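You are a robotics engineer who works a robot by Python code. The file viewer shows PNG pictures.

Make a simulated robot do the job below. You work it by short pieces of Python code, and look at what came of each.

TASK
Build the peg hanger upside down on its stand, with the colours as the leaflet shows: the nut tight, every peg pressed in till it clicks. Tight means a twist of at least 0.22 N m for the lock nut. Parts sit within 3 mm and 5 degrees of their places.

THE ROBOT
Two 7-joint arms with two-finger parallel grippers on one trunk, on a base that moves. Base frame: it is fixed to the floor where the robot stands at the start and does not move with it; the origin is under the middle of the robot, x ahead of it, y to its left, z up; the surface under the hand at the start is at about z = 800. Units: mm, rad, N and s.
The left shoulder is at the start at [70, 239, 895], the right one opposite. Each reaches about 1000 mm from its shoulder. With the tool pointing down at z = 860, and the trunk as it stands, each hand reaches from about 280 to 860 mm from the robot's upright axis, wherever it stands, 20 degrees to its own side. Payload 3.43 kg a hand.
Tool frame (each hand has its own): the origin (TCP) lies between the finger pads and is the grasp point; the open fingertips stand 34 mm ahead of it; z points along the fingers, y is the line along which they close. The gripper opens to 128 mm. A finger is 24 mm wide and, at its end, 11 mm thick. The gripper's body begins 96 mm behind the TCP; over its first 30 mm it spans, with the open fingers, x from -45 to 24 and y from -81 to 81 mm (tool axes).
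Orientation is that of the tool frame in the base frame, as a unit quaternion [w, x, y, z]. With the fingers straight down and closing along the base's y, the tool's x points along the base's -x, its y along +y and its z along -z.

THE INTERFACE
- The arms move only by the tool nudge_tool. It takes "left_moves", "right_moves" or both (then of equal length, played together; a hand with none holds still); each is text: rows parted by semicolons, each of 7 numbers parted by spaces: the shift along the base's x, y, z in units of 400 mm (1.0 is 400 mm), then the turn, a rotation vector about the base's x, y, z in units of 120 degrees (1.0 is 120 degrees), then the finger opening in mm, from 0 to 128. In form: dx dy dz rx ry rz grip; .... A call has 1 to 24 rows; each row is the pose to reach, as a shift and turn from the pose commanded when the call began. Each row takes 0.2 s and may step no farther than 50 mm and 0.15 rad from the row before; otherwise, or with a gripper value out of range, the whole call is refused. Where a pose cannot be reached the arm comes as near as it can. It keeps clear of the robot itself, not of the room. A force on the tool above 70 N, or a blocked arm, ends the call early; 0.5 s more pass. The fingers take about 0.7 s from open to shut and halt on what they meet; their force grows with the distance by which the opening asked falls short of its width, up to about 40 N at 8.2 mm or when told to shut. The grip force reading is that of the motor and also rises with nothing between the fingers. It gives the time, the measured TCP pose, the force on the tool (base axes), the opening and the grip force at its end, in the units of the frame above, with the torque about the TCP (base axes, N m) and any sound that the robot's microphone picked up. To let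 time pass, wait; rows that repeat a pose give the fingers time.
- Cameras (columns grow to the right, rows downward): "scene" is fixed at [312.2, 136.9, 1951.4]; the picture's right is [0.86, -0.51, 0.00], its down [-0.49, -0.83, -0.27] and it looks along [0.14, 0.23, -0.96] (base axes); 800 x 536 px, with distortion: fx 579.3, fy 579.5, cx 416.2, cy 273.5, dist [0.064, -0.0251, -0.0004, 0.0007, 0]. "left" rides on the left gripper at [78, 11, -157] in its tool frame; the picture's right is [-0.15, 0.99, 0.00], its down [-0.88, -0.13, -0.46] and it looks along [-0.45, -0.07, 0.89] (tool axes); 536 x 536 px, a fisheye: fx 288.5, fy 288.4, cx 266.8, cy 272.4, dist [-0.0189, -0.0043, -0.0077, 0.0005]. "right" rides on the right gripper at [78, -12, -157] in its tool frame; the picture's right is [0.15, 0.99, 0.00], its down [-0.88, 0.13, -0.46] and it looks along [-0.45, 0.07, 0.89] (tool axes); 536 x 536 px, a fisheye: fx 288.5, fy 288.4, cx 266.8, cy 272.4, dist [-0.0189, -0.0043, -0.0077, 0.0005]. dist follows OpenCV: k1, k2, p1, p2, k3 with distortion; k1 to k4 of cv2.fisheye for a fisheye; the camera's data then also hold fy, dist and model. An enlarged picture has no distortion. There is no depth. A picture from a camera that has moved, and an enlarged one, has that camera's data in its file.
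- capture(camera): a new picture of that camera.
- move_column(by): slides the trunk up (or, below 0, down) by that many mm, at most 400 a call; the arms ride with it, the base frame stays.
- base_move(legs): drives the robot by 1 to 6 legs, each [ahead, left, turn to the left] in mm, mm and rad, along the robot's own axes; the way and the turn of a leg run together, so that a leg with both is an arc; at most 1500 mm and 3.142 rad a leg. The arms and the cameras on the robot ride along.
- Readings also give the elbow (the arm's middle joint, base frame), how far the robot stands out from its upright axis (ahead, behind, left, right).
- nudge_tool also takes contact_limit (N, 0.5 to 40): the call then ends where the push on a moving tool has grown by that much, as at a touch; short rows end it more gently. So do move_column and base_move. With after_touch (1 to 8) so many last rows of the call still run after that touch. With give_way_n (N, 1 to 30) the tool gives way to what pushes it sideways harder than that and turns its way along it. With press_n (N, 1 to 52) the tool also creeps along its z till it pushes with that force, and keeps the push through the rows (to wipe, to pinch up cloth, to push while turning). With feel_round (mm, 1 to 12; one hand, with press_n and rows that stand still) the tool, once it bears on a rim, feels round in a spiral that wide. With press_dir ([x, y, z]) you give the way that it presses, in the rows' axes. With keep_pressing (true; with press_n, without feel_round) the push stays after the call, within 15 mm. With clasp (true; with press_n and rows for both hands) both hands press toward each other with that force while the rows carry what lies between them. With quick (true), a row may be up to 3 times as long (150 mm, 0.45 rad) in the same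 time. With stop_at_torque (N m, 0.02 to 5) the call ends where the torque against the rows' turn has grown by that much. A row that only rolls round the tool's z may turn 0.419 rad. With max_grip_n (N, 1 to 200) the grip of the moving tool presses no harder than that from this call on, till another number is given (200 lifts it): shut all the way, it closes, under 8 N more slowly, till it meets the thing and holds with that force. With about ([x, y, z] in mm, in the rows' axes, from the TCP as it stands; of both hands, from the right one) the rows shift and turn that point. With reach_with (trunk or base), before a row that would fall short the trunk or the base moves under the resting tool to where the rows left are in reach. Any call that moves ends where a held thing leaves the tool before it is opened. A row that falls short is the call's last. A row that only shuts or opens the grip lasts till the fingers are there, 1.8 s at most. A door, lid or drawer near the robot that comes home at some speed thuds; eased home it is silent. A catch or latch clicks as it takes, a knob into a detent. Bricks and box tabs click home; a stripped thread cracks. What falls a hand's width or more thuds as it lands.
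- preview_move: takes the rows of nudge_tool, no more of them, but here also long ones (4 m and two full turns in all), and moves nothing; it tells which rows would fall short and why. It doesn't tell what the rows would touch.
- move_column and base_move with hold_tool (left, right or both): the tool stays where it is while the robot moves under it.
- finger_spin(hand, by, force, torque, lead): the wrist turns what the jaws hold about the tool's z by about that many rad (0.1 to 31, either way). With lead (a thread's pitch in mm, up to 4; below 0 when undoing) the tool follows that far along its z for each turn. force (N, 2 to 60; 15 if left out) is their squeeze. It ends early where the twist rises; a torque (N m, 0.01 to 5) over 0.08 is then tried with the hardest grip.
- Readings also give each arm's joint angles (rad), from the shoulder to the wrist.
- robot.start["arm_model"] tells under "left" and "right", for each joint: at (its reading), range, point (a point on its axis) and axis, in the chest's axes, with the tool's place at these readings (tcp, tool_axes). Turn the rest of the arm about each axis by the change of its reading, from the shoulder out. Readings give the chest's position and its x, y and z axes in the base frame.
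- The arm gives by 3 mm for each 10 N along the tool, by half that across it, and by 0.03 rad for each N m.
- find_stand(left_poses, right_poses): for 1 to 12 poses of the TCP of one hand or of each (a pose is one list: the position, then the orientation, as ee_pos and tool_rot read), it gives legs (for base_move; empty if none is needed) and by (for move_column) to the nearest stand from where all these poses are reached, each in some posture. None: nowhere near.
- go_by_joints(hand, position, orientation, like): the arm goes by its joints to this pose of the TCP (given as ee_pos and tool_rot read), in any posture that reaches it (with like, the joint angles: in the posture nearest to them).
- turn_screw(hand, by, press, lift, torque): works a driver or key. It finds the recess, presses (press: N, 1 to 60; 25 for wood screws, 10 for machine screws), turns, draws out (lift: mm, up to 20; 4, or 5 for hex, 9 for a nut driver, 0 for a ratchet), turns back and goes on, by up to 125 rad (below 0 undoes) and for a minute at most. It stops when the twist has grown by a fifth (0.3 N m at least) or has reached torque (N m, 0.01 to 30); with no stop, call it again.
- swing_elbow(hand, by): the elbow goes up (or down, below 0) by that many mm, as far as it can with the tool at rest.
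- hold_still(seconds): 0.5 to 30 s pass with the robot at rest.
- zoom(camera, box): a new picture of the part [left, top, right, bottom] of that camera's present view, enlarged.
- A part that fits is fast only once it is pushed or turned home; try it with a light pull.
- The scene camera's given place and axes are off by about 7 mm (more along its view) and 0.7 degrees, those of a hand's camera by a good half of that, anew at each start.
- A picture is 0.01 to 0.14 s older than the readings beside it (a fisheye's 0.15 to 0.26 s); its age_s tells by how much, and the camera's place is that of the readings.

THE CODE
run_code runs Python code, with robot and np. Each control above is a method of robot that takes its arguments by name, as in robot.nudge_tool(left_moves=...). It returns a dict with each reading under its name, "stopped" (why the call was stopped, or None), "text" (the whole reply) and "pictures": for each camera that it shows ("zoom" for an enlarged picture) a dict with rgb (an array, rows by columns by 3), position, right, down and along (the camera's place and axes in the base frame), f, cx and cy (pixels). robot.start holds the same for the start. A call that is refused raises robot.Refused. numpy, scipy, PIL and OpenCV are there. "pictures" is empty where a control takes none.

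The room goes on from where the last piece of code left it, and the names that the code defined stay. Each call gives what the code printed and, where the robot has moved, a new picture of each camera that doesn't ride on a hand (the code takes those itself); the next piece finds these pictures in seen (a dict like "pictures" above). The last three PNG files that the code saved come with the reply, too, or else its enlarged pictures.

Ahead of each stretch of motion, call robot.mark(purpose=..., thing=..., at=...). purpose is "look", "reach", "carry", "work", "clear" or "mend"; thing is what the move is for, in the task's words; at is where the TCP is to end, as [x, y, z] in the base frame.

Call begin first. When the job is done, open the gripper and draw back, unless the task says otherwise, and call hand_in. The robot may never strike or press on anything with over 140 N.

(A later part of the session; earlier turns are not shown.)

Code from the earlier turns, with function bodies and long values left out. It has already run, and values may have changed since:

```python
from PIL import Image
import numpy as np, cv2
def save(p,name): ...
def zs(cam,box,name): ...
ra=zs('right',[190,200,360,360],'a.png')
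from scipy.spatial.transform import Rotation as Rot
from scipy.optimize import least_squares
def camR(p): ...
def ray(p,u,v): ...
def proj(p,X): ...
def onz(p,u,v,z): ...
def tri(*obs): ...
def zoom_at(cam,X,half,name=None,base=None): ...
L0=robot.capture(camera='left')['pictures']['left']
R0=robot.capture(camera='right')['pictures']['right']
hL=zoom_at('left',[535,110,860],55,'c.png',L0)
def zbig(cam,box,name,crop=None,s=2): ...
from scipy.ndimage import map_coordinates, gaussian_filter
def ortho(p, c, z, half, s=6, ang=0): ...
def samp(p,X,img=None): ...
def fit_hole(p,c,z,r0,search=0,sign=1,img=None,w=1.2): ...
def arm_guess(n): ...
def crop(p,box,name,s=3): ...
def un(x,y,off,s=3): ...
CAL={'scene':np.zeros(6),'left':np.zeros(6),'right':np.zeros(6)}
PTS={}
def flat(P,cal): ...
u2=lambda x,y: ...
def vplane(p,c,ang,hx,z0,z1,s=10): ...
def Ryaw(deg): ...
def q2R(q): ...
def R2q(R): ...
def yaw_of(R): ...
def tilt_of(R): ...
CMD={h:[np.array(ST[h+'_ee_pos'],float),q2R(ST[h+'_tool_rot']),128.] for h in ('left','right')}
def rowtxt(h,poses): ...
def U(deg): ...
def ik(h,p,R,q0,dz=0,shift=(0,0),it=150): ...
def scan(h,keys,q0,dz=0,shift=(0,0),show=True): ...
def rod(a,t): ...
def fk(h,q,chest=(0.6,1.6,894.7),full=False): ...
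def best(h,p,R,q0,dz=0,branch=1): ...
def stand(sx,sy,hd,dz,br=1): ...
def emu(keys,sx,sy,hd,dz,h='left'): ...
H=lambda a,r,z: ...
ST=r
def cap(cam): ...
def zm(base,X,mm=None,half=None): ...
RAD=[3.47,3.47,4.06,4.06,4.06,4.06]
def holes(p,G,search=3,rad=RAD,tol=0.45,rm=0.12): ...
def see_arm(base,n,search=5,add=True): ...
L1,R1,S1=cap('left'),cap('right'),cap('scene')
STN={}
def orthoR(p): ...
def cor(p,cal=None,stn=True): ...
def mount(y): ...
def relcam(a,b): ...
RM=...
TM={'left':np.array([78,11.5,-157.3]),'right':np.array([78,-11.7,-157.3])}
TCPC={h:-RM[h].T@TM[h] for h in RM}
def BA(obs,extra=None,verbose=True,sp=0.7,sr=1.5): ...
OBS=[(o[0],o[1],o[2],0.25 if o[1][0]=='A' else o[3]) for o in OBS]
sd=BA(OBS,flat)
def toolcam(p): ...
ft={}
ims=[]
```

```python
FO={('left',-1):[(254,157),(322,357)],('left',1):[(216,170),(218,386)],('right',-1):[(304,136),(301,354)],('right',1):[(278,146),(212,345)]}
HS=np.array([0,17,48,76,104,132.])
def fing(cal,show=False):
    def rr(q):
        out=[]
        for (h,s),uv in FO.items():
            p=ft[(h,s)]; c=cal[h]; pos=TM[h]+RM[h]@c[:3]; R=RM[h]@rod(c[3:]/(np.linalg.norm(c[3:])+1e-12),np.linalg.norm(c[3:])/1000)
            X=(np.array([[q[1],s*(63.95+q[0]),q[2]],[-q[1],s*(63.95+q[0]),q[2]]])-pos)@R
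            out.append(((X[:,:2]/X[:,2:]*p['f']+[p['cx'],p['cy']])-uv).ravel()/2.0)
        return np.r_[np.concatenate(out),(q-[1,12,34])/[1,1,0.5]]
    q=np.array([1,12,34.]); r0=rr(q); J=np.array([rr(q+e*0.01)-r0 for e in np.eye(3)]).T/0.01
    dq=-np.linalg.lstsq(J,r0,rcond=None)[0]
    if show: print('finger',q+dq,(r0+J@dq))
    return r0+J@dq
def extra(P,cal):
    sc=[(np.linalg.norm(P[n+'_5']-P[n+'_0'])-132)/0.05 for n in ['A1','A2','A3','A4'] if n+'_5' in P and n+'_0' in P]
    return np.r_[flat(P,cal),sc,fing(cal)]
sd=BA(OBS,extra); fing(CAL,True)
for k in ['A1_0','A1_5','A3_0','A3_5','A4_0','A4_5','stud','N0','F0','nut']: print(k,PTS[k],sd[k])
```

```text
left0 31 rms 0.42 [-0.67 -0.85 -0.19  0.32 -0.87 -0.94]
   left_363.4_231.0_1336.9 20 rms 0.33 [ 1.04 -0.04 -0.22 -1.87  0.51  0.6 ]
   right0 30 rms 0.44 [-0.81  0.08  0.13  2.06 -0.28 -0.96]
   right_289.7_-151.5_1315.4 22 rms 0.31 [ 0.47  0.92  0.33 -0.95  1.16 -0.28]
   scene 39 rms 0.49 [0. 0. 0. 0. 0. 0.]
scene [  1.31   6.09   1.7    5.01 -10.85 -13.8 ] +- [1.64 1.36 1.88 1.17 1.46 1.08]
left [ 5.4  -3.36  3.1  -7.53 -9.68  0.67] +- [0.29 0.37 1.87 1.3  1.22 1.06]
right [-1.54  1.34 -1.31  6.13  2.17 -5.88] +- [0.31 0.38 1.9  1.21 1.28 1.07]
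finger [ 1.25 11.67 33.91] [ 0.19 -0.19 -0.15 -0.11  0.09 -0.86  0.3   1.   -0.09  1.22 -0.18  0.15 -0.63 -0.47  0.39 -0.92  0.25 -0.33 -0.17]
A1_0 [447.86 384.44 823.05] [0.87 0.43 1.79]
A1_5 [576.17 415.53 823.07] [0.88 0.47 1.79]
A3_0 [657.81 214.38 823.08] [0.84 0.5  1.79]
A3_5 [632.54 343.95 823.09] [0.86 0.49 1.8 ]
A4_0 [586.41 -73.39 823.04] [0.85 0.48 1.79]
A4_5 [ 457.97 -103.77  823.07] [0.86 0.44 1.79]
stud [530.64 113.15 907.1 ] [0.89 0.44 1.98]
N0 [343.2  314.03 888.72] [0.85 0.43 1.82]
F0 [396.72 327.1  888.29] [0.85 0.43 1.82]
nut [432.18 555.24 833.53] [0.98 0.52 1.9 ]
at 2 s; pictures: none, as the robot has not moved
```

```python
from math import comb
def bez(P,n=400):
    P=np.array(P,float); k=len(P)-1; t=np.linspace(0,1,n)[:,None]
    return sum(comb(k,i)*t**i*(1-t)**(k-i)*P[i] for i in range(k+1))
def poly(P,rad=40,n=400):
    # polyline with rounded corners, resampled by length
    P=[np.array(p,float) for p in P]; out=[P[0][None]]; rad=[rad]*len(P) if np.isscalar(rad) else [0]+list(rad)
    for i in range(1,len(P)-1):
        a,b=P[i-1]-P[i],P[i+1]-P[i]; la,lb=np.linalg.norm(a),np.linalg.norm(b)
        ra=min(rad[i],la*(1 if i==1 else .5)); rb=min(rad[i],lb*(1 if i==len(P)-2 else .5))
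        out.append(bez([P[i]+a/la*ra,P[i],P[i]+b/lb*rb],30))
    out.append(P[-1][None]); Q=np.vstack(out); s=np.r_[0,np.cumsum(np.linalg.norm(np.diff(Q,axis=0),axis=1)+1e-9)]
    u=np.linspace(0,s[-1],n); return np.c_[[np.interp(u,s,Q[:,k]) for k in range(3)]].T
YAW={}
def setcmd(h,p,yaw,g): CMD[h]=[np.array(p,float),Ryaw(yaw),g]; YAW[h]=yaw
def plan(h,via,yaw=None,g=None,rad=40,yr=(0,1),gr=(0,1),N=None,v=46,w=0.14):
    p0,_,g0=CMD[h]; y0=YAW[h]; yaw=y0 if yaw is None else yaw; g=g0 if g is None else g
    Q=poly([p0]+list(via),rad); u=np.linspace(0,1,len(Q))
    Y=y0+(yaw-y0)*np.clip((u-yr[0])/(yr[1]-yr[0]),0,1); G=g0+(g-g0)*np.clip((u-gr[0])/(gr[1]-gr[0]),0,1)
    c=np.r_[0,np.cumsum(np.maximum(np.linalg.norm(np.diff(Q,axis=0),axis=1)/v,abs(np.radians(np.diff(Y)))/w)+1e-9)]
    def prof(n):
        s=np.ones(n); 
        if n>=3: s[0]=.5; s[-1]=.3
        if n>=5: s[-2]=.7
        return s
    n=1
    while prof(n).sum()<c[-1]: n+=1
    n=max(n,N or 0); t=np.cumsum(prof(n))/prof(n).sum()*c[-1]
    return [(np.array([np.interp(k,c,Q[:,j]) for j in range(3)]),float(np.interp(k,c,Y)),float(np.interp(k,c,G))) for k in t]
def txt(h,rows): return rowtxt(h,[(p,Ryaw(y),g) for p,y,g in rows])
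def brief(r,h):
    R=q2R(r[h+'_tool_rot'])
    print(h,'t',r['t'],'pos',np.array(r[h+'_ee_pos']),'-cmd',np.array(r[h+'_ee_pos'])-CMD[h][0],'yaw %.2f'%yaw_of(R),'tilt',tilt_of(R).round(0),'F',r[h+'_force'],'T',r[h+'_wrist_torque'],'open',r[h+'_opening'],'grip',r[h+'_finger_force'],'stopped:',r['stopped'])
KNOWN=('t:','left_','right_','trunk','robot x','stands out','chest')
def notes(r):
    for l in r['text'].split('\n'):
        if not l.startswith(KNOWN): print('   >>',l)
def go(left=None,right=None,**kw):
    global ST
    a={}
    if left: a['left_moves']=txt('left',left)
    if right: a['right_moves']=txt('right',right)
    r=robot.nudge_tool(**a,**kw); ST=r
    for h,rows in (('left',left),('right',right)):
        if rows:
            if r['stopped'] or 'press_n' in kw: setcmd(h,r[h+'_ee_pos'],rows[-1][1],rows[-1][2])
            else: setcmd(h,*rows[-1])
            brief(r,h)
    notes(r); return r
def prev(left=None,right=None):
    a={}
    if left: a['left_moves']=txt('left',left)
    if right: a['right_moves']=txt('right',right)
    t=robot.preview_move(**a)['text']; print(t); return t.startswith('every row')
def both(la,ra):
    n=max(len(plan('left',**la)),len(plan('right',**ra))); return plan('left',N=n,**la),plan('right',N=n,**ra)
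setcmd('left',[439.3,204.0,1178.5],-10.05,128); setcmd('right',[368.8,-153.0,1158.0],-10.05,128)
def armpose(n):
    a,b=PTS[n+'_0'],PTS[n+'_5']; return PTS[n+'_2'].copy(),np.degrees(np.arctan2(*(b-a)[1::-1]))
g3,y3=armpose('A3'); g4,y4=armpose('A4'); print(g3,y3,g4,y4)
Lr,Rr=both(dict(via=[g3+[0,0,190],g3+[0,0,75]],yaw=y3,g=42,rad=90,yr=(0,.9)),dict(via=[g4+[0,0,170],g4+[0,0,75]],yaw=y4,g=42,rad=90,yr=(0,.95)))
print(len(Lr)); prev(Lr,Rr)
```

```text
[648.66 261.49 823.07] 101.03470994320926 [539.68 -84.43 823.06] -166.691637326509
22
every row is in reach
at 2 s; pictures: scene
```

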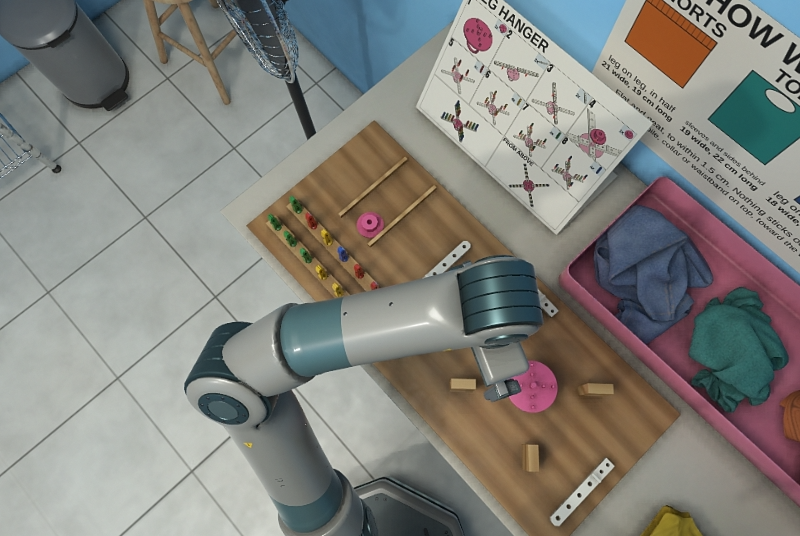

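```python
pp=zm(L1,[560,165,880],110); pq=zm(R1,[560,150,880],110)
cpp=cor(pp)
ims=[]
for p in (pp,pq):
    im=ortho(cor(p),(580,190),885,110,3).copy()
    d=U(y3); e=U(y3+90)
    for s in (-1,1):
        pts=np.array([g3[:2]+a*d+s*b*e for a,b in [(-14,21),(14,21),(14,46),(-14,46)]])
        cv2.polylines(im,[np.c_[(pts[:,0]-580+110)*3,(190+110-pts[:,1])*3].astype(np.int32)],True,(255,255,0),1)
    ims.append(im)
Image.fromarray(np.hstack(ims)).save('a.png')
print(tri((cor(hL),96,192),(cor(ra if 'cam' in ra else dict(ra,cam='right',st='right0')),445,418)))
```

```text
(array([ 434.46,  168.46, 1052.11]), [31.7, 31.7])
at 2 s; pictures: a.png
```

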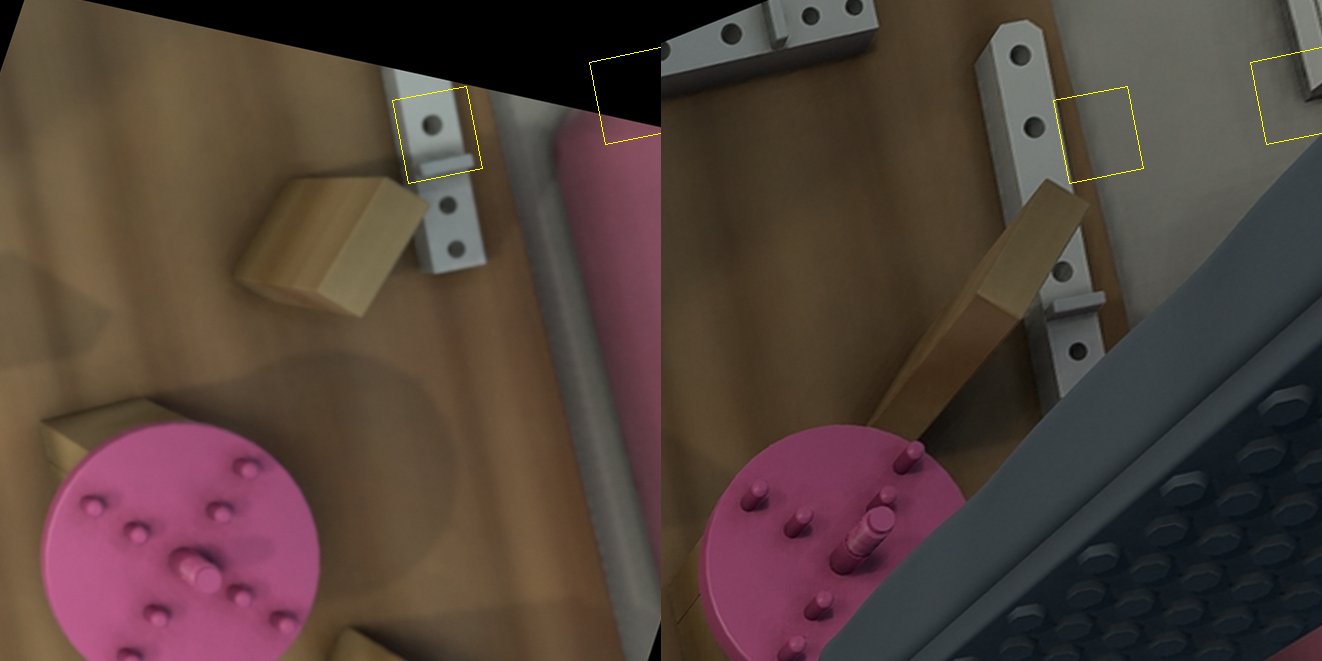

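```python
SG=64
def armpose(n):
    a,b=PTS[n+'_0'],PTS[n+'_5']; return a+(b-a)*SG/132,np.degrees(np.arctan2(*(b-a)[1::-1]))
g3,y3=armpose('A3'); g4,y4=armpose('A4')
Lr,Rr=both(dict(via=[g3+[0,0,190],g3+[0,0,70]],yaw=y3,g=40,rad=90,yr=(0,.9)),dict(via=[g4+[0,0,170],g4+[0,0,70]],yaw=y4,g=40,rad=90,yr=(0,.95)))
if prev(Lr,Rr):
    robot.mark(purpose='reach',thing='the first two arms',at=list(map(float,Rr[-1][0])))
    r=go(Lr,Rr); print(r['text'])
    L2,R2=cap('left'),cap('right'); save(L2,'a.png'); save(R2,'b.png')
```

```text
every row is in reach
left t 7.7 pos [642.9 277.1 894.6] -cmd [-2.66 -0.1   1.52] yaw 100.87 tilt [-6. -1.] F [0.0, 0.6, 0.3] T [0.02, -0.02, 0.04] open 40.0 grip 0.2 stopped: None
right t 7.7 pos [522.5 -88.6 894. ] -cmd [-1.64 -0.48  0.95] yaw -166.56 tilt [-2. -0.] F [-0.9, -0.2, -0.3] T [-0.01, -0.01, -0.01] open 39.9 grip 0.1 stopped: None
   >> left joints allow a turn about the tool's z of: [2.094, -4.363]
   >> right joints allow a turn about the tool's z of: [0.698, -4.189]
t: 7.7
left_ee_pos: [642.9, 277.1, 894.6]
left_tool_rot: [0.002, 0.771, -0.637, 0.002]
left_force: [0.0, 0.6, 0.3]
left_wrist_torque: [0.02, -0.02, 0.04]
left_opening: 40.0
left_finger_force: 0.2
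left_joint angles: [-0.372, 2.347, 0.195, 1.475, -0.819, 1.401, -1.138]
left_elbow: [309.4, 335.7, 1163.3]
right_ee_pos: [522.5, -88.6, 894.0]
right_tool_rot: [0.001, 0.993, 0.117, 0.0]
right_force: [-0.9, -0.2, -0.3]
right_wrist_torque: [-0.01, -0.01, -0.01]
right_opening: 39.9
right_finger_force: 0.1
right_joint angles: [2.471, -0.18, -2.098, 1.419, -0.517, 1.251, 0.744]
right_elbow: [319.7, -352.9, 1210.4]
left joints allow a turn about the tool's z of: [2.094, -4.363]
right joints allow a turn about the tool's z of: [0.698, -4.189]
trunk travel left (down, up): [-375.0, 565.0]
robot x, y, heading: [4.3, -161.7, -0.17]
stands out: [620.0, 299.0, 627.0, 307.0]
chest position: [9.3, -159.9, 893.9]
chest axes: [[0.9847, -0.1743, -0.0032], [0.1743, 0.9847, -0.0022], [0.0036, 0.0016, 1.0]]
at 8 s; pictures: scene, a.png, b.png
```

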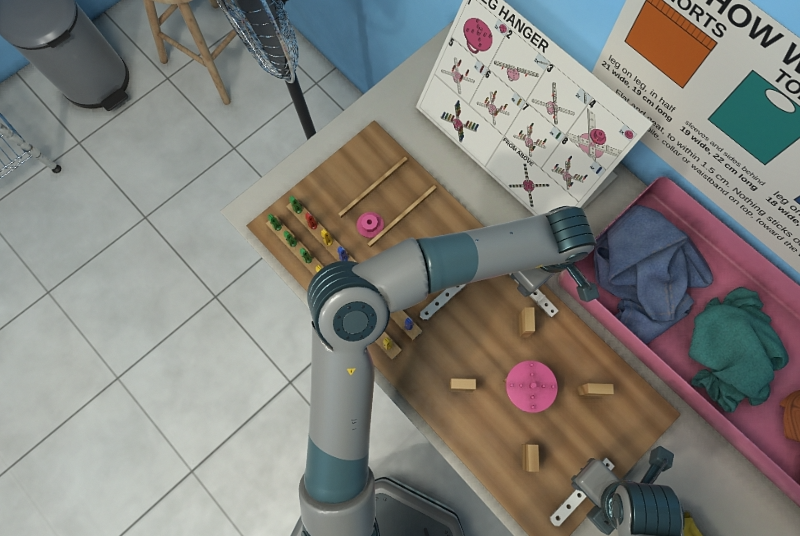

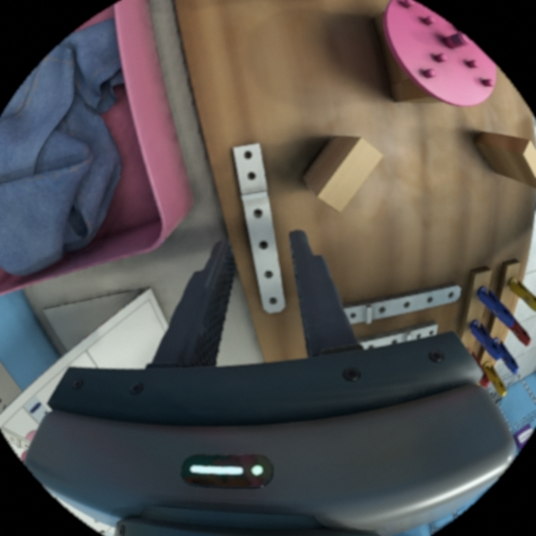

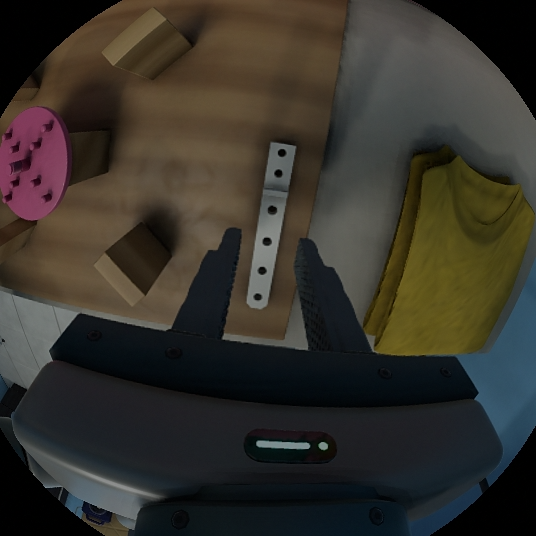

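```python
def addobs(base,names):
    out={}
    for n in names:
        k=len(OBS); out[n]=see_arm(base,n)
        for j in range(k,len(OBS)): OBS[j]=(*OBS[j][:3],0.25)
    return out
oL=addobs(L2,['A3','A2']); oR=addobs(R2,['A4'])
sd=BA(OBS,extra); fing(CAL,True)
for k in ['A1_0','A3_0','A3_5','A4_0','A4_5','stud','N0','nut']: print(k,PTS[k],sd[k])
def toolpose(p):
    # TCP pose implied by a (station-corrected) picture
    c=cor(p); t=toolcam(p); R=camR(c)@camR(t).T; return c['position']-R@t['position'],Rot.from_matrix(R)
for h,B,n in (('left',L2,'A3'),('right',R2,'A4')):
    P,R=toolpose(B); print(h,'tcp',P,'-cmd',P-CMD[h][0],'yaw',yaw_of(R),tilt_of(R),'arm',armpose(n))
```

```text
left A3 {0: [-0.1, -0.1], 1: [-0.1, 0.0], 2: [-0.2, 0.1], 3: [-0.2, 0.1], 4: [-0.2, 0.1], 5: [-0.1, 0.0]}
left A2 {1: [-0.1, 0.1], 2: [-0.1, -0.0], 3: [-0.1, -0.0], 4: [-0.1, -0.0], 5: [-0.0, -0.0]}
right A4 {0: [1.8, -0.5], 1: [1.8, -0.6], 2: [1.8, -0.6], 3: [1.9, -0.5], 4: [2.0, -0.5], 5: [2.0, -0.4]}
   left0 31 rms 0.42 [-0.76 -0.93 -0.23 -0.12 -0.65 -0.9 ]
   left_363.4_231.0_1336.9 20 rms 0.33 [ 1.07 -0.01 -0.27 -2.24  0.71  0.63]
   left_647.3_200.9_1052.3 11 rms 0.26 [ 0.57 -0.35 -0.21  0.19  0.71  0.26]
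   right0 30 rms 0.44 [-0.75 -0.05  0.08  1.96 -0.16 -0.94]
   right_289.7_-151.5_1315.4 22 rms 0.32 [ 0.67  0.83  0.32 -0.95  1.31 -0.23]
   right_595.3_-59.6_1051.3 6 rms 0.26 [-0.78  0.62  0.37  0.14  0.5   0.34]
   scene 39 rms 0.5 [0. 0. 0. 0. 0. 0.]
scene [  1.44   6.37   2.61   5.11 -10.67 -14.43] +- [1.56 1.29 1.03 1.1  1.39 0.94]
left [ 5.21 -3.49  3.98 -7.85 -8.95  0.42] +- [0.25 0.35 0.94 1.22 1.04 0.96]
right [-1.57  1.21 -0.42  5.73  2.3  -6.34] +- [0.3  0.35 0.95 1.16 1.23 0.99]
finger [ 0.96 11.62 33.88] [ 0.23 -0.25 -0.15 -0.15  0.23 -0.7   0.36  1.14  0.08  0.99 -0.06 -0.07 -0.51 -0.39  0.44 -0.87 -0.04 -0.38 -0.24]
A1_0 [448.2  384.31 822.22] [0.42 0.33 0.97]
A3_0 [658.26 214.37 822.25] [0.37 0.36 0.98]
A3_5 [632.9  343.92 822.28] [0.41 0.35 0.98]
A4_0 [587.01 -73.4  822.22] [0.39 0.34 0.97]
A4_5 [ 458.58 -103.86  822.23] [0.4  0.33 0.97]
stud [531.1  113.1  906.29] [0.52 0.35 1.31]
N0 [343.56 313.84 887.89] [0.4  0.37 1.04]
nut [432.43 555.12 832.64] [0.56 0.44 1.07]
left tcp [644.52 278.23 894.25] -cmd [-1.04  1.03  1.17] yaw 100.83835511591711 [-6.73  0.7 ] arm (array([645.96, 277.18, 822.26]), np.float64(101.07545070828094))
right tcp [521.69 -88.55 894.23] -cmd [-2.44 -0.43  1.18] yaw -166.60710624349443 [-0.77 -1.71] arm (array([524.74, -88.17, 822.23]), np.float64(-166.65968999578413))
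at 8 s; pictures: 085_zoom.png, 086_zoom.png, 087_zoom.png
```

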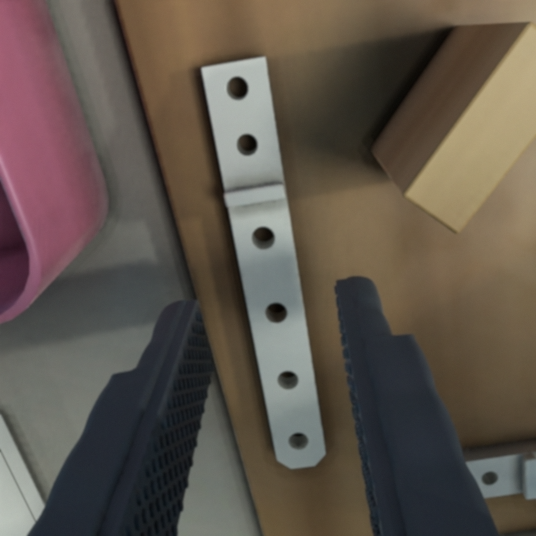

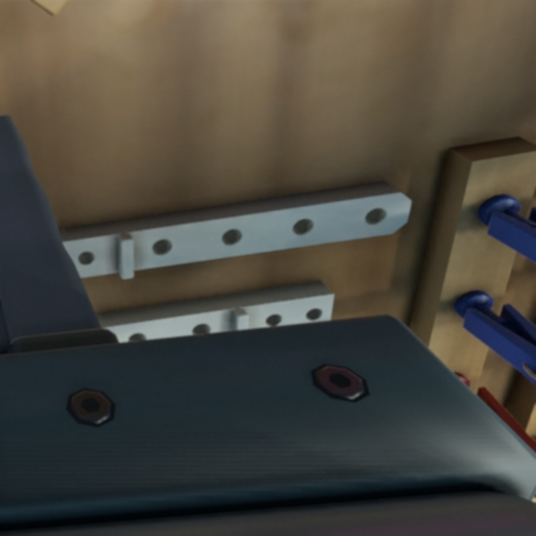

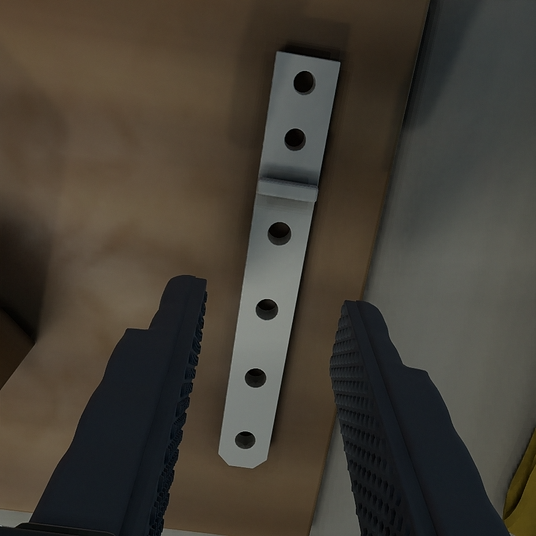

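```python
def sync(h,p):
    P,R=toolpose(p); y=yaw_of(R); y+=360*round((YAW[h]-y)/360); CMD[h]=[P,R,CMD[h][2]]; YAW[h]=y
sync('left',L2); sync('right',R2)
g3,y3=armpose('A3'); g4,y4=armpose('A4')
Lr,Rr=both(dict(via=[g3+[0,0,26.5]],yaw=y3,g=32,v=25),dict(via=[g4+[0,0,26.5]],yaw=y4,g=32,v=25))
Lr.append((*Lr[-1][:2],0)); Rr.append((*Rr[-1][:2],0))
robot.mark(purpose='reach',thing='the first two arms',at=list(map(float,Rr[-1][0])))
r=go(Lr,Rr)
L3,R3=cap('left'),cap('right')
def held_arm(base,guess=None,idx=range(6)):
    # pose of the held arm in the tool frame, from its holes
    t=toolcam(base); G=guess if guess is not None else {i:np.array([SG-HS[i],0,26.5]) for i in range(6)}
    u,v=proj(t,[10,0,26.5])[0]
    p=robot.zoom(camera=base['cam'],box=[int(u-115),int(v-125),int(u+115),int(v+105)])['pictures']['zoom']; p['cam']=base['cam']; p['st']=base['st']
    c=toolcam(p); g=gaussian_filter(p['rgb'].astype(float).mean(2),0.6); o={}
    for i in idx:
        Y,rr,rms=fit_hole(c,G[i],G[i][2],RAD[i],search=3,img=g)
        if abs(rr-RAD[i])<0.4 and rms<0.12: o[i]=(Y,proj(c,Y)[0],rr,rms)
    ii=list(o); uv=np.array([o[i][1] for i in ii])
    def mod(q,ii): return q[:3]+np.outer(HS[ii],[-np.cos(q[3]/1000),-np.sin(q[3]/1000),q[4]/1000])
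    f=least_squares(lambda q:np.r_[(proj(c,mod(q,ii))-uv).ravel()/0.25,q[4]/10],[*G[0],0,0.])
    print(base['cam'],'holes',ii,'hole0 in tool',f.x[:3],'yaw,pitch mrad',f.x[3:],'rms',np.sqrt((f.fun**2).mean()).round(2))
    return dict(enumerate(mod(f.x,list(range(6))))),p
HL,pl_=held_arm(L3); HR,pr_=held_arm(R3); save(pl_,'a.png'); save(pr_,'b.png')
```

```text
left t 9.0 pos [645.8 277.5 849.4] -cmd [-0.16  0.32  0.64] yaw 101.36 tilt [-0. -0.] F [-0.1, 0.2, 1.4] T [0.01, -0.01, 0.0] open 19.2 grip 39.6 stopped: None
right t 9.0 pos [525.9 -89.4 850.9] -cmd [ 1.16 -1.23  2.17] yaw -166.67 tilt [ 4. -2.] F [0.4, 0.8, 0.0] T [0.03, 0.01, -0.02] open 19.2 grip 39.8 stopped: None
   >> left joints allow a turn about the tool's z of: [2.094, -4.363]
   >> right joints allow a turn about the tool's z of: [0.524, -4.189]
left holes [0, 1, 3, 4] hole0 in tool [64.2   0.   27.23] yaw,pitch mrad [1.07 1.79] rms 0.16
right holes [1, 2, 3, 4, 5] hole0 in tool [64.89 -0.14 27.94] yaw,pitch mrad [ 1.19 -0.39] rms 0.06
at 9 s; pictures: scene, a.png, b.png
```

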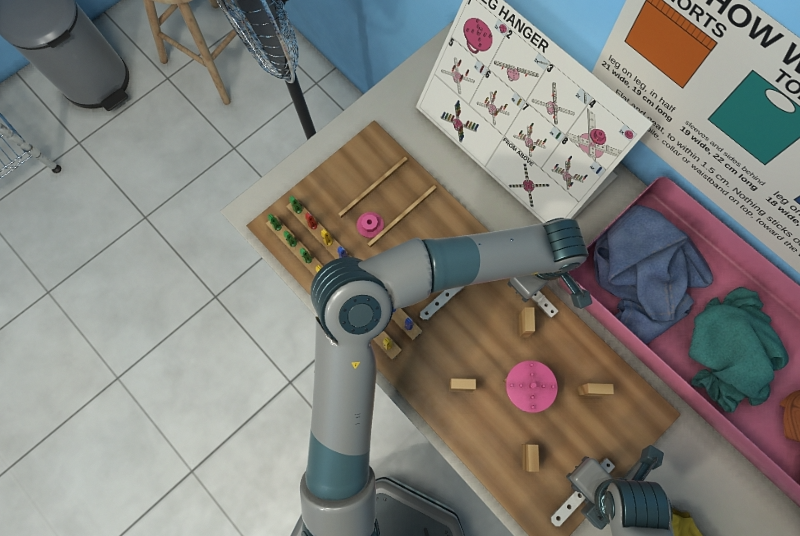

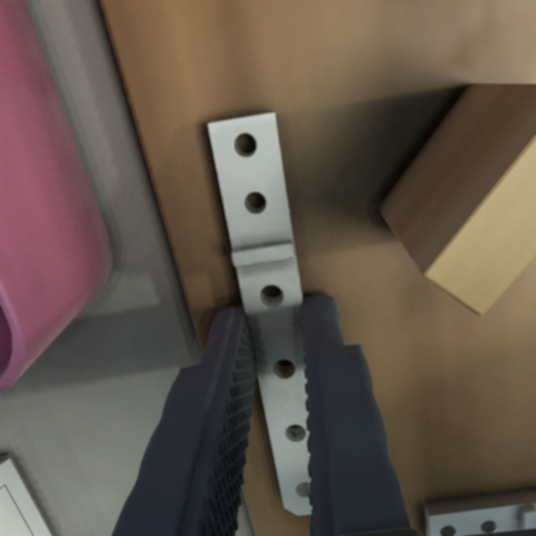

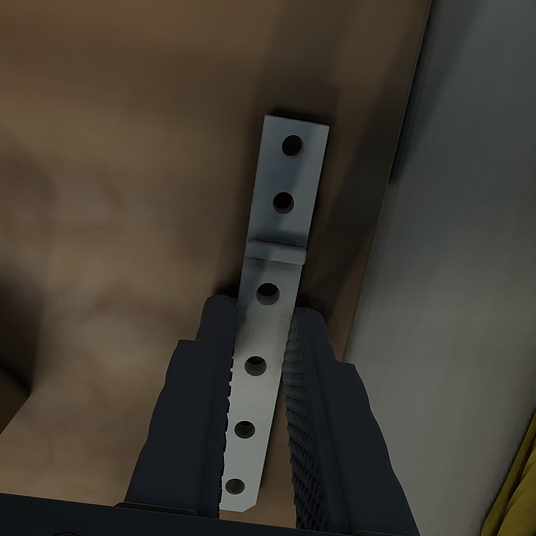

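```python
ang=[np.degrees(np.arctan2(*(PTS[f'P{k}o']-PTS[f'P{k+2}o'])[1::-1]))-90*k for k in (0,1)]
HUB=np.mean([PTS[f'P{k}{s}'] for k in range(4) for s in 'io'],0); HA=float(np.mean(ang)); print(ang,HUB,PTS['stud'])
hub=PTS['stud'][:2].copy(); ZP=HUB[2]
def arm_target(H,deg,ztop):
    # TCP pose that puts hole 0 at radius 20 with the arm's top at ztop
    d=H[5]-H[0]; a=np.degrees(np.arctan2(d[1],-d[0]))   # arm direction at yaw 0
    yaw=deg-a; return np.r_[hub+U(deg)*20,ztop]-Ryaw(yaw).apply(H[0]),yaw
T,y=arm_target(HR,HA-180,ZP+5+10); print(T,y)
p0=CMD['right'][0]
Rr=plan('right',[[*p0[:2],968],[*T[:2],968],T],yaw=y,rad=[55,30],yr=(0.3,0.9))
if prev(None,Rr):
    robot.mark(purpose='carry',thing='first arm',at=list(map(float,T)))
    r=go(None,Rr)
    R4=cap('right'); HR,pr_=held_arm(R4,HR); hz=zm(R4,[*hub,885],58); crop(hz,(0,0,536,536),'a.png',2)
```

```text
[np.float64(58.35528127702559), np.float64(58.65381467853061)] [530.64 112.95 893.08] [531.1  113.1  906.29]
[486.93  40.61 936.02] -121.42714626900708
right hand would fall short: row 9 (row 9: the arm would meet the robot's body; short by 22.0 mm and 0.052 rad; another posture of the arm reaches the last pose; with reach_with the robot looks for a place from which the rows are in reach)
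at 9 s; pictures: scene
```

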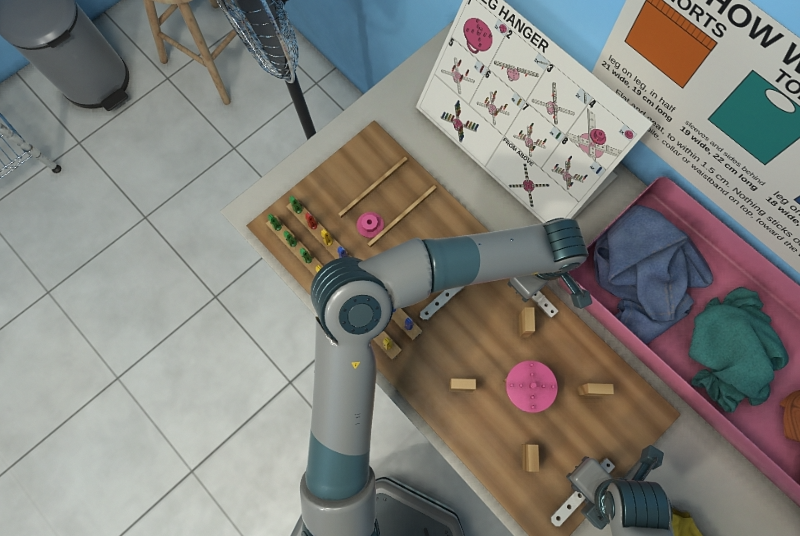

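```python
print(len(Rr)); 
pl0=CMD['left'][0]
for dv in ([0,0,60],[-20,80,100],[-100,100,100]):
    Lr=plan('left',[pl0+dv],N=len(Rr)); print(dv); prev(Lr,Rr)
for y_ in (-166,-140): 
    print(y_); prev(None,plan('right',[[*p0[:2],968],[*T[:2],968],T],yaw=y_,rad=[55,30],yr=(0.3,0.9)))
```

```text
10
[0, 0, 60]
right hand would fall short: row 9 (row 9: the arm would meet the robot's body; short by 22.0 mm and 0.052 rad; another posture of the arm reaches the last pose; with reach_with the robot looks for a place from which the rows are in reach)
[-20, 80, 100]
right hand would fall short: row 9 (row 9: the arm would meet the robot's body; short by 22.0 mm and 0.052 rad; another posture of the arm reaches the last pose; with reach_with the robot looks for a place from which the rows are in reach)
[-100, 100, 100]
right hand would fall short: row 9 (row 9: the arm would meet the robot's body; short by 22.0 mm and 0.052 rad; another posture of the arm reaches the last pose; with reach_with the robot looks for a place from which the rows are in reach)
-166
right hand would fall short: row 7 (row 7: the arm would meet the robot's body; short by 8.0 mm and 0.0 rad; another posture of the arm reaches the last pose; with reach_with the robot looks for a place from which the rows are in reach)
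-140
right hand would fall short: row 7 (row 7: the arm would meet the robot's body; short by 8.0 mm and 0.017 rad; another posture of the arm reaches the last pose; with reach_with the robot looks for a place from which the rows are in reach)
at 9 s; pictures: scene
```

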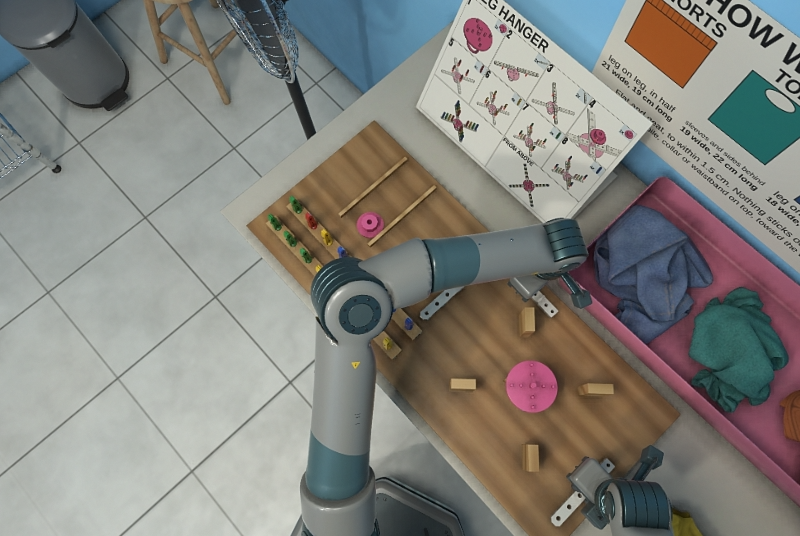

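```python
robot.mark(purpose='carry',thing='first arm',at=list(map(float,T)))
r=robot.swing_elbow(hand='right',by=-110); ST=r; brief(r,'right'); print(r['right_joint angles'],r['right_elbow']); notes(r)
if prev(None,Rr):
    r=go(None,Rr); print(r['right_joint angles'],r['right_elbow'])
    R4=cap('right'); HR,pr_=held_arm(R4,HR); hz=zm(R4,[*hub,885],58); crop(hz,(0,0,536,536),'a.png',2)
```

```text
right t 10.4 pos [525.2 -89.8 850.6] -cmd [ 0.46 -1.63  1.87] yaw -166.67 tilt [2. 0.] F [-0.1, -0.4, 0.5] T [0.03, -0.01, 0.0] open 19.2 grip 39.4 stopped: None
[2.054, -0.07, -1.641, 1.478, -1.082, 1.517, 1.11] [417.8, -412.4, 1092.5]
right hand would fall short: row 8, 9, 10 (row 8: the arm would meet the robot's body; short by 5.0 mm and 0.017 rad; another posture of the arm reaches the last pose; with reach_with the robot looks for a place from which the rows are in reach)
at 10 s; pictures: scene
```

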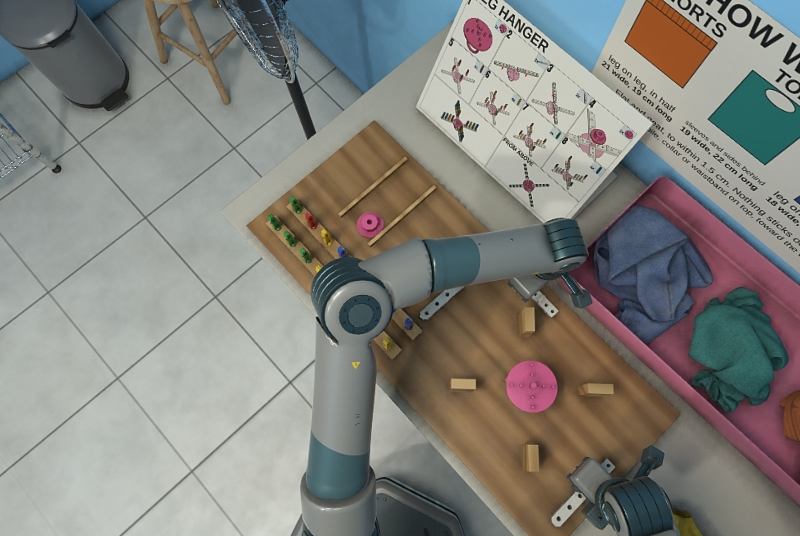

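```python
CH=np.array(ST['chest position']); HD=-10.03
def tolocal(p): return Rot.from_euler('z',-HD,degrees=True).apply(np.array(p,float)-CH)+[0.6,1.6,894.7]
def fromlocal(p): return Rot.from_euler('z',HD,degrees=True).apply(np.array(p,float)-[0.6,1.6,894.7])+CH
def ikz(h,p,y,q0,ez):
    Rm=Ryaw(y-HD).as_matrix(); pl=tolocal(p)
    def f(q):
        pp,Rt,pts,_=fk(h,q,full=True); return np.r_[(pp-pl),300*Rot.from_matrix(Rm@Rt.T).as_rotvec(),0.2*(pts[3][2]-ez)]
    s=least_squares(f,q0); return s.x,fromlocal(fk(h,s.x,full=True)[2][3]),np.linalg.norm(s.fun)
q=np.array(ST['right_joint angles'])
for k in (5,6,7,9):
    print('row',k+1,Rr[k][0]); 
    for ez in (1250,1200,1150,1100,1050,1000,950):
        s=ikz('right',Rr[k][0],Rr[k][1],q,ez); print('  ',s[0],s[1].round(),round(s[2],1))
```

```text
row 6 [505.09 -21.23 968.  ]
   [ 2.72 -0.45 -2.37  1.13  0.    1.4  -0.02] [ 244. -237. 1228.] 4.4
   [ 2.46 -0.3  -1.93  1.13 -0.54  1.5   0.33] [ 319. -303. 1199.] 0.0
   [ 2.25 -0.26 -1.6   1.13 -0.89  1.67  0.52] [ 371. -327. 1149.] 0.0
   [ 2.08 -0.27 -1.33  1.13 -1.15  1.85  0.63] [ 404. -326. 1099.] 0.0
   [ 1.93 -0.33 -1.09  1.13 -1.39  2.03  0.69] [ 424. -311. 1049.] 0.0
   [ 1.79 -0.42 -0.84  1.13 -1.66  2.23  0.7 ] [ 432. -280.  999.] 0.0
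   [ 1.64 -0.57 -0.53  1.13 -2.08  2.48  0.6 ] [ 421. -227.  949.] 0.0
row 7 [498.08   2.63 968.  ]
   [ 2.71 -0.48 -2.35  1.08  0.    1.42 -0.11] [ 245. -223. 1220.] 6.0
   [ 2.5  -0.36 -1.97  1.07 -0.46  1.5   0.17] [ 307. -277. 1199.] 0.0
   [ 2.27 -0.31 -1.6   1.07 -0.87  1.67  0.39] [ 365. -303. 1149.] 0.0
   [ 2.09 -0.33 -1.33  1.07 -1.15  1.85  0.51] [ 398. -303. 1099.] 0.0
   [ 1.94 -0.38 -1.08  1.07 -1.41  2.03  0.56] [ 417. -287. 1049.] 0.0
   [ 1.8  -0.48 -0.81  1.07 -1.71  2.24  0.57] [ 423. -256.  999.] 0.0
   [ 1.65 -0.65 -0.47  1.07 -2.2   2.48  0.43] [ 407. -200.  949.] 0.0
row 8 [491.16  26.19 965.42]
   [ 2.7  -0.52 -2.32  1.03  0.    1.44 -0.21] [ 245. -209. 1211.] 7.8
   [ 2.55 -0.43 -2.05  1.02 -0.34  1.49 -0.  ] [ 290. -246. 1199.] 0.0
   [ 2.29 -0.37 -1.62  1.02 -0.84  1.66  0.26] [ 356. -279. 1149.] 0.0
   [ 2.11 -0.38 -1.33  1.02 -1.15  1.84  0.37] [ 390. -280. 1099.] 0.0
   [ 1.95 -0.44 -1.07  1.02 -1.43  2.03  0.43] [ 409. -264. 1049.] 0.0
   [ 1.8  -0.54 -0.79  1.02 -1.75  2.23  0.43] [ 413. -233.  999.] 0.0
   [ 1.65 -0.72 -0.42  1.02 -2.31  2.48  0.25] [ 392. -176.  949.] 0.0
row 10 [486.93  40.61 936.02]
   [ 2.7  -0.55 -2.31  1.07  0.    1.38 -0.24] [ 247. -199. 1204.] 9.3
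   [ 2.62 -0.51 -2.2   1.06 -0.16  1.4  -0.14] [ 268. -216. 1199.] 0.0
   [ 2.31 -0.39 -1.71  1.06 -0.77  1.57  0.2 ] [ 351. -268. 1149.] 0.0
   [ 2.12 -0.39 -1.43  1.06 -1.09  1.74  0.33] [ 388. -274. 1099.] 0.0
   [ 1.96 -0.43 -1.18  1.06 -1.35  1.92  0.4 ] [ 409. -265. 1049.] 0.0
   [ 1.81 -0.51 -0.94  1.06 -1.63  2.12  0.42] [ 417. -241.  999.] 0.0
   [ 1.66 -0.63 -0.66  1.06 -2.01  2.34  0.35] [ 407. -201.  949.] 0.0
at 10 s; pictures: none, as the robot has not moved
```

```python
q=np.array(ST['right_joint angles'])
for dz in (0,120,200,300):
    for nm,P_,y_ in (('238',T,y),('328',np.r_[hub+U(HA-90)*85,936],HA-90)):
        b=[ikz('right',np.array(P_)-[0,0,dz],y_,q,ez) for ez in (1150,1100,1050,1000,950,900)]
        s=max(b,key=lambda s:s[0][1]); print(dz,nm,s[0],s[1].round())
# emulate a higher trunk by lower targets
for dz in (120,200,300):
    rows=[([*p0[:2],968],Ryaw(-166.7),0),([*T[:2],968],Ryaw(y),0),([*T[:2],968-dz],Ryaw(y),0),([*T[:2],921-dz],Ryaw(y),0)]
    rows=[([*p0[:2],968-dz],Ryaw(-166.7),0),([*T[:2],968-dz],Ryaw(y),0),([*T[:2],921-dz],Ryaw(y),0)]
    print(dz,robot.preview_move(right_moves=rowtxt('right',rows))['text'])
for dz in (120,200): stand(5,-161,-10,dz)
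```

```text
0 238 [ 2.31 -0.39 -1.71  1.06 -0.77  1.57  0.2 ] [ 351. -268. 1149.]
0 328 [ 2.07 -0.73 -1.3   0.17 -1.43  1.88 -1.79] [ 343. -151. 1046.]
120 238 [ 1.98 -0.37 -1.58  1.27 -1.16  1.54  0.43] [ 418. -290. 1049.]
120 328 [ 1.9  -0.64 -1.61  0.48 -1.23  1.7  -1.63] [ 387. -186.  999.]
200 238 [ 1.85 -0.37 -1.65  1.34 -1.27  1.46  0.49] [ 436. -292.  999.]
200 328 [ 1.73 -0.58 -1.57  0.65 -1.42  1.62 -1.53] [ 412. -209.  949.]
300 238 [ 1.59 -0.37 -1.66  1.36 -1.53  1.49  0.53] [ 450. -294.  899.]
300 328 [ 1.6  -0.58 -1.74  0.69 -1.41  1.48 -1.51] [ 418. -213.  899.]
120 every row is in reach
200 every row is in reach
300 every row is in reach
(5, -161, -10, 120, 1) [ 0.45  0.5   0.45  0.27  0.33  0.47  0.43 -0.3  -0.26  0.39  0.47 -0.44  0.17  0.27  0.39  0.3 ]
(5, -161, -10, 200, 1) [ 0.37  0.47  0.47  0.2   0.32  0.3   0.36 -0.38 -0.5   0.41  0.5   0.46  0.19  0.23  0.49  0.16]
at 10 s; pictures: scene
```

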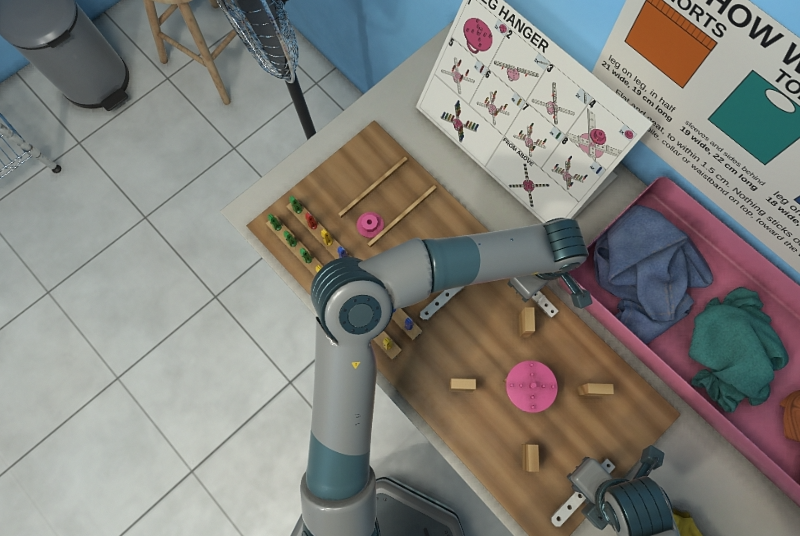

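```python
for dz in (100,120):
  for m in (0,8,16):
    Tm=T+[0,m,0]
    sv=CMD['right'][0].copy(); 
    rows=plan('right',[[*p0[:2],968-dz+0.1],[*Tm[:2],968-dz],Tm-[0,0,dz]],yaw=y,rad=[1,30],yr=(0.05,0.85))
    rows+= [(Tm-[0,0,dz+k],y,0) for k in (5,10,15)]
    print(dz,m,end=' '); prev(None,rows)
H=lambda a,r,z:(*(hub+U(a)*r),z)
def emuz(keys,dz): return [(np.array(p,float)-[0,0,dz],Ryaw(y_),40) for p,y_ in keys]
seqA=[(H(58,84,960),58),(H(58,84,922),58),((506,346,960),193),((506,346,849),193),(H(148,84,960),148),(H(148,84,922),148),((510,399,960),13),((510,399,849),13),(H(328,84,960),-32),(H(328,84,922),-32),((432,555,950),103),((432,555,855),103),((*hub,980),103)]
seqB=[((333,359,990),103),((333,359,893),103),((333,359,1000),103),(H(328,68,1000),148),((268,640,990),103),((268,640,893),103),(H(238,124,1040),58),((344,313,990),103),((344,313,893),103),(H(328,152,1040),148),(H(328,152,962),148)]
for dz in (100,120):
    for s in (seqA,seqB): print(dz,robot.preview_move(left_moves=rowtxt('left',emuz(s,dz)))['text'])
```

```text
100 0 every row is in reach
100 8 every row is in reach
100 16 every row is in reach
120 0 every row is in reach
120 8 every row is in reach
120 16 every row is in reach
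100 every row is in reach
100 every row is in reach
120 every row is in reach
120 every row is in reach
at 10 s; pictures: scene
```

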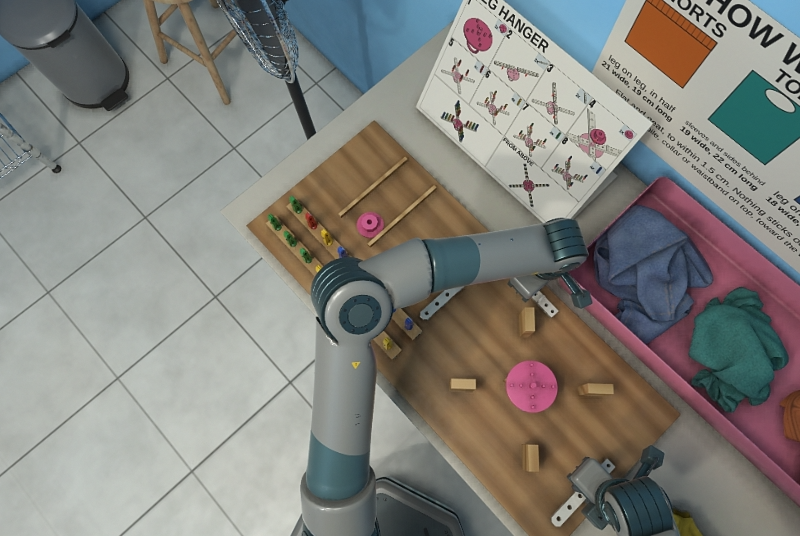

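```python
robot.mark(purpose='carry',thing='first arm',at=list(map(float,T)))
r=robot.move_column(by=100); ST=r
for h in CMD: CMD[h][0]=CMD[h][0]+[0,0,100]; brief(r,h)
notes(r)
p0=CMD['right'][0]
Rr=plan('right',[[*T[:2],950],T],yaw=y,rad=25,yr=(0,0.85))
if prev(None,Rr):
    r=go(None,Rr); print(r['right_joint angles'],r['right_elbow'],r['chest position'])
    R4=cap('right'); HR,pr_=held_arm(R4,HR); hz=zm(R4,[*hub,885],58); crop(hz,(0,0,536,536),'a.png',2)
```

```text
left t 12.2 pos [643.8 277.7 946.8] -cmd [-2.16  0.52 -1.96] yaw 101.36 tilt [1. 2.] F [0.8, 0.5, -0.1] T [0.0, -0.01, 0.0] open 19.2 grip 40.5 stopped: None
right t 12.2 pos [525.  -88.3 948.5] -cmd [ 0.26 -0.13 -0.23] yaw -166.56 tilt [2. 2.] F [-0.3, -0.1, -0.1] T [-0.01, 0.02, 0.02] open 19.2 grip 39.9 stopped: None
every row is in reach
right t 14.4 pos [489.   39.8 935.9] -cmd [ 2.07 -0.81 -0.12] yaw -121.43 tilt [3. 2.] F [0.6, 0.1, -0.4] T [-0.03, -0.01, 0.01] open 19.2 grip 40.1 stopped: None
   >> right joints allow a turn about the tool's z of: [1.571, -3.491]
[1.988, -0.354, -1.52, 1.264, -1.169, 1.59, 0.435] [416.2, -295.0, 1153.1] [11.0, -158.0, 994.2]
right holes [0, 1, 3, 4, 5] hole0 in tool [64.77 -0.28 28.24] yaw,pitch mrad [ 0.47 -1.68] rms 0.11
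at 14 s; pictures: scene, a.png
```

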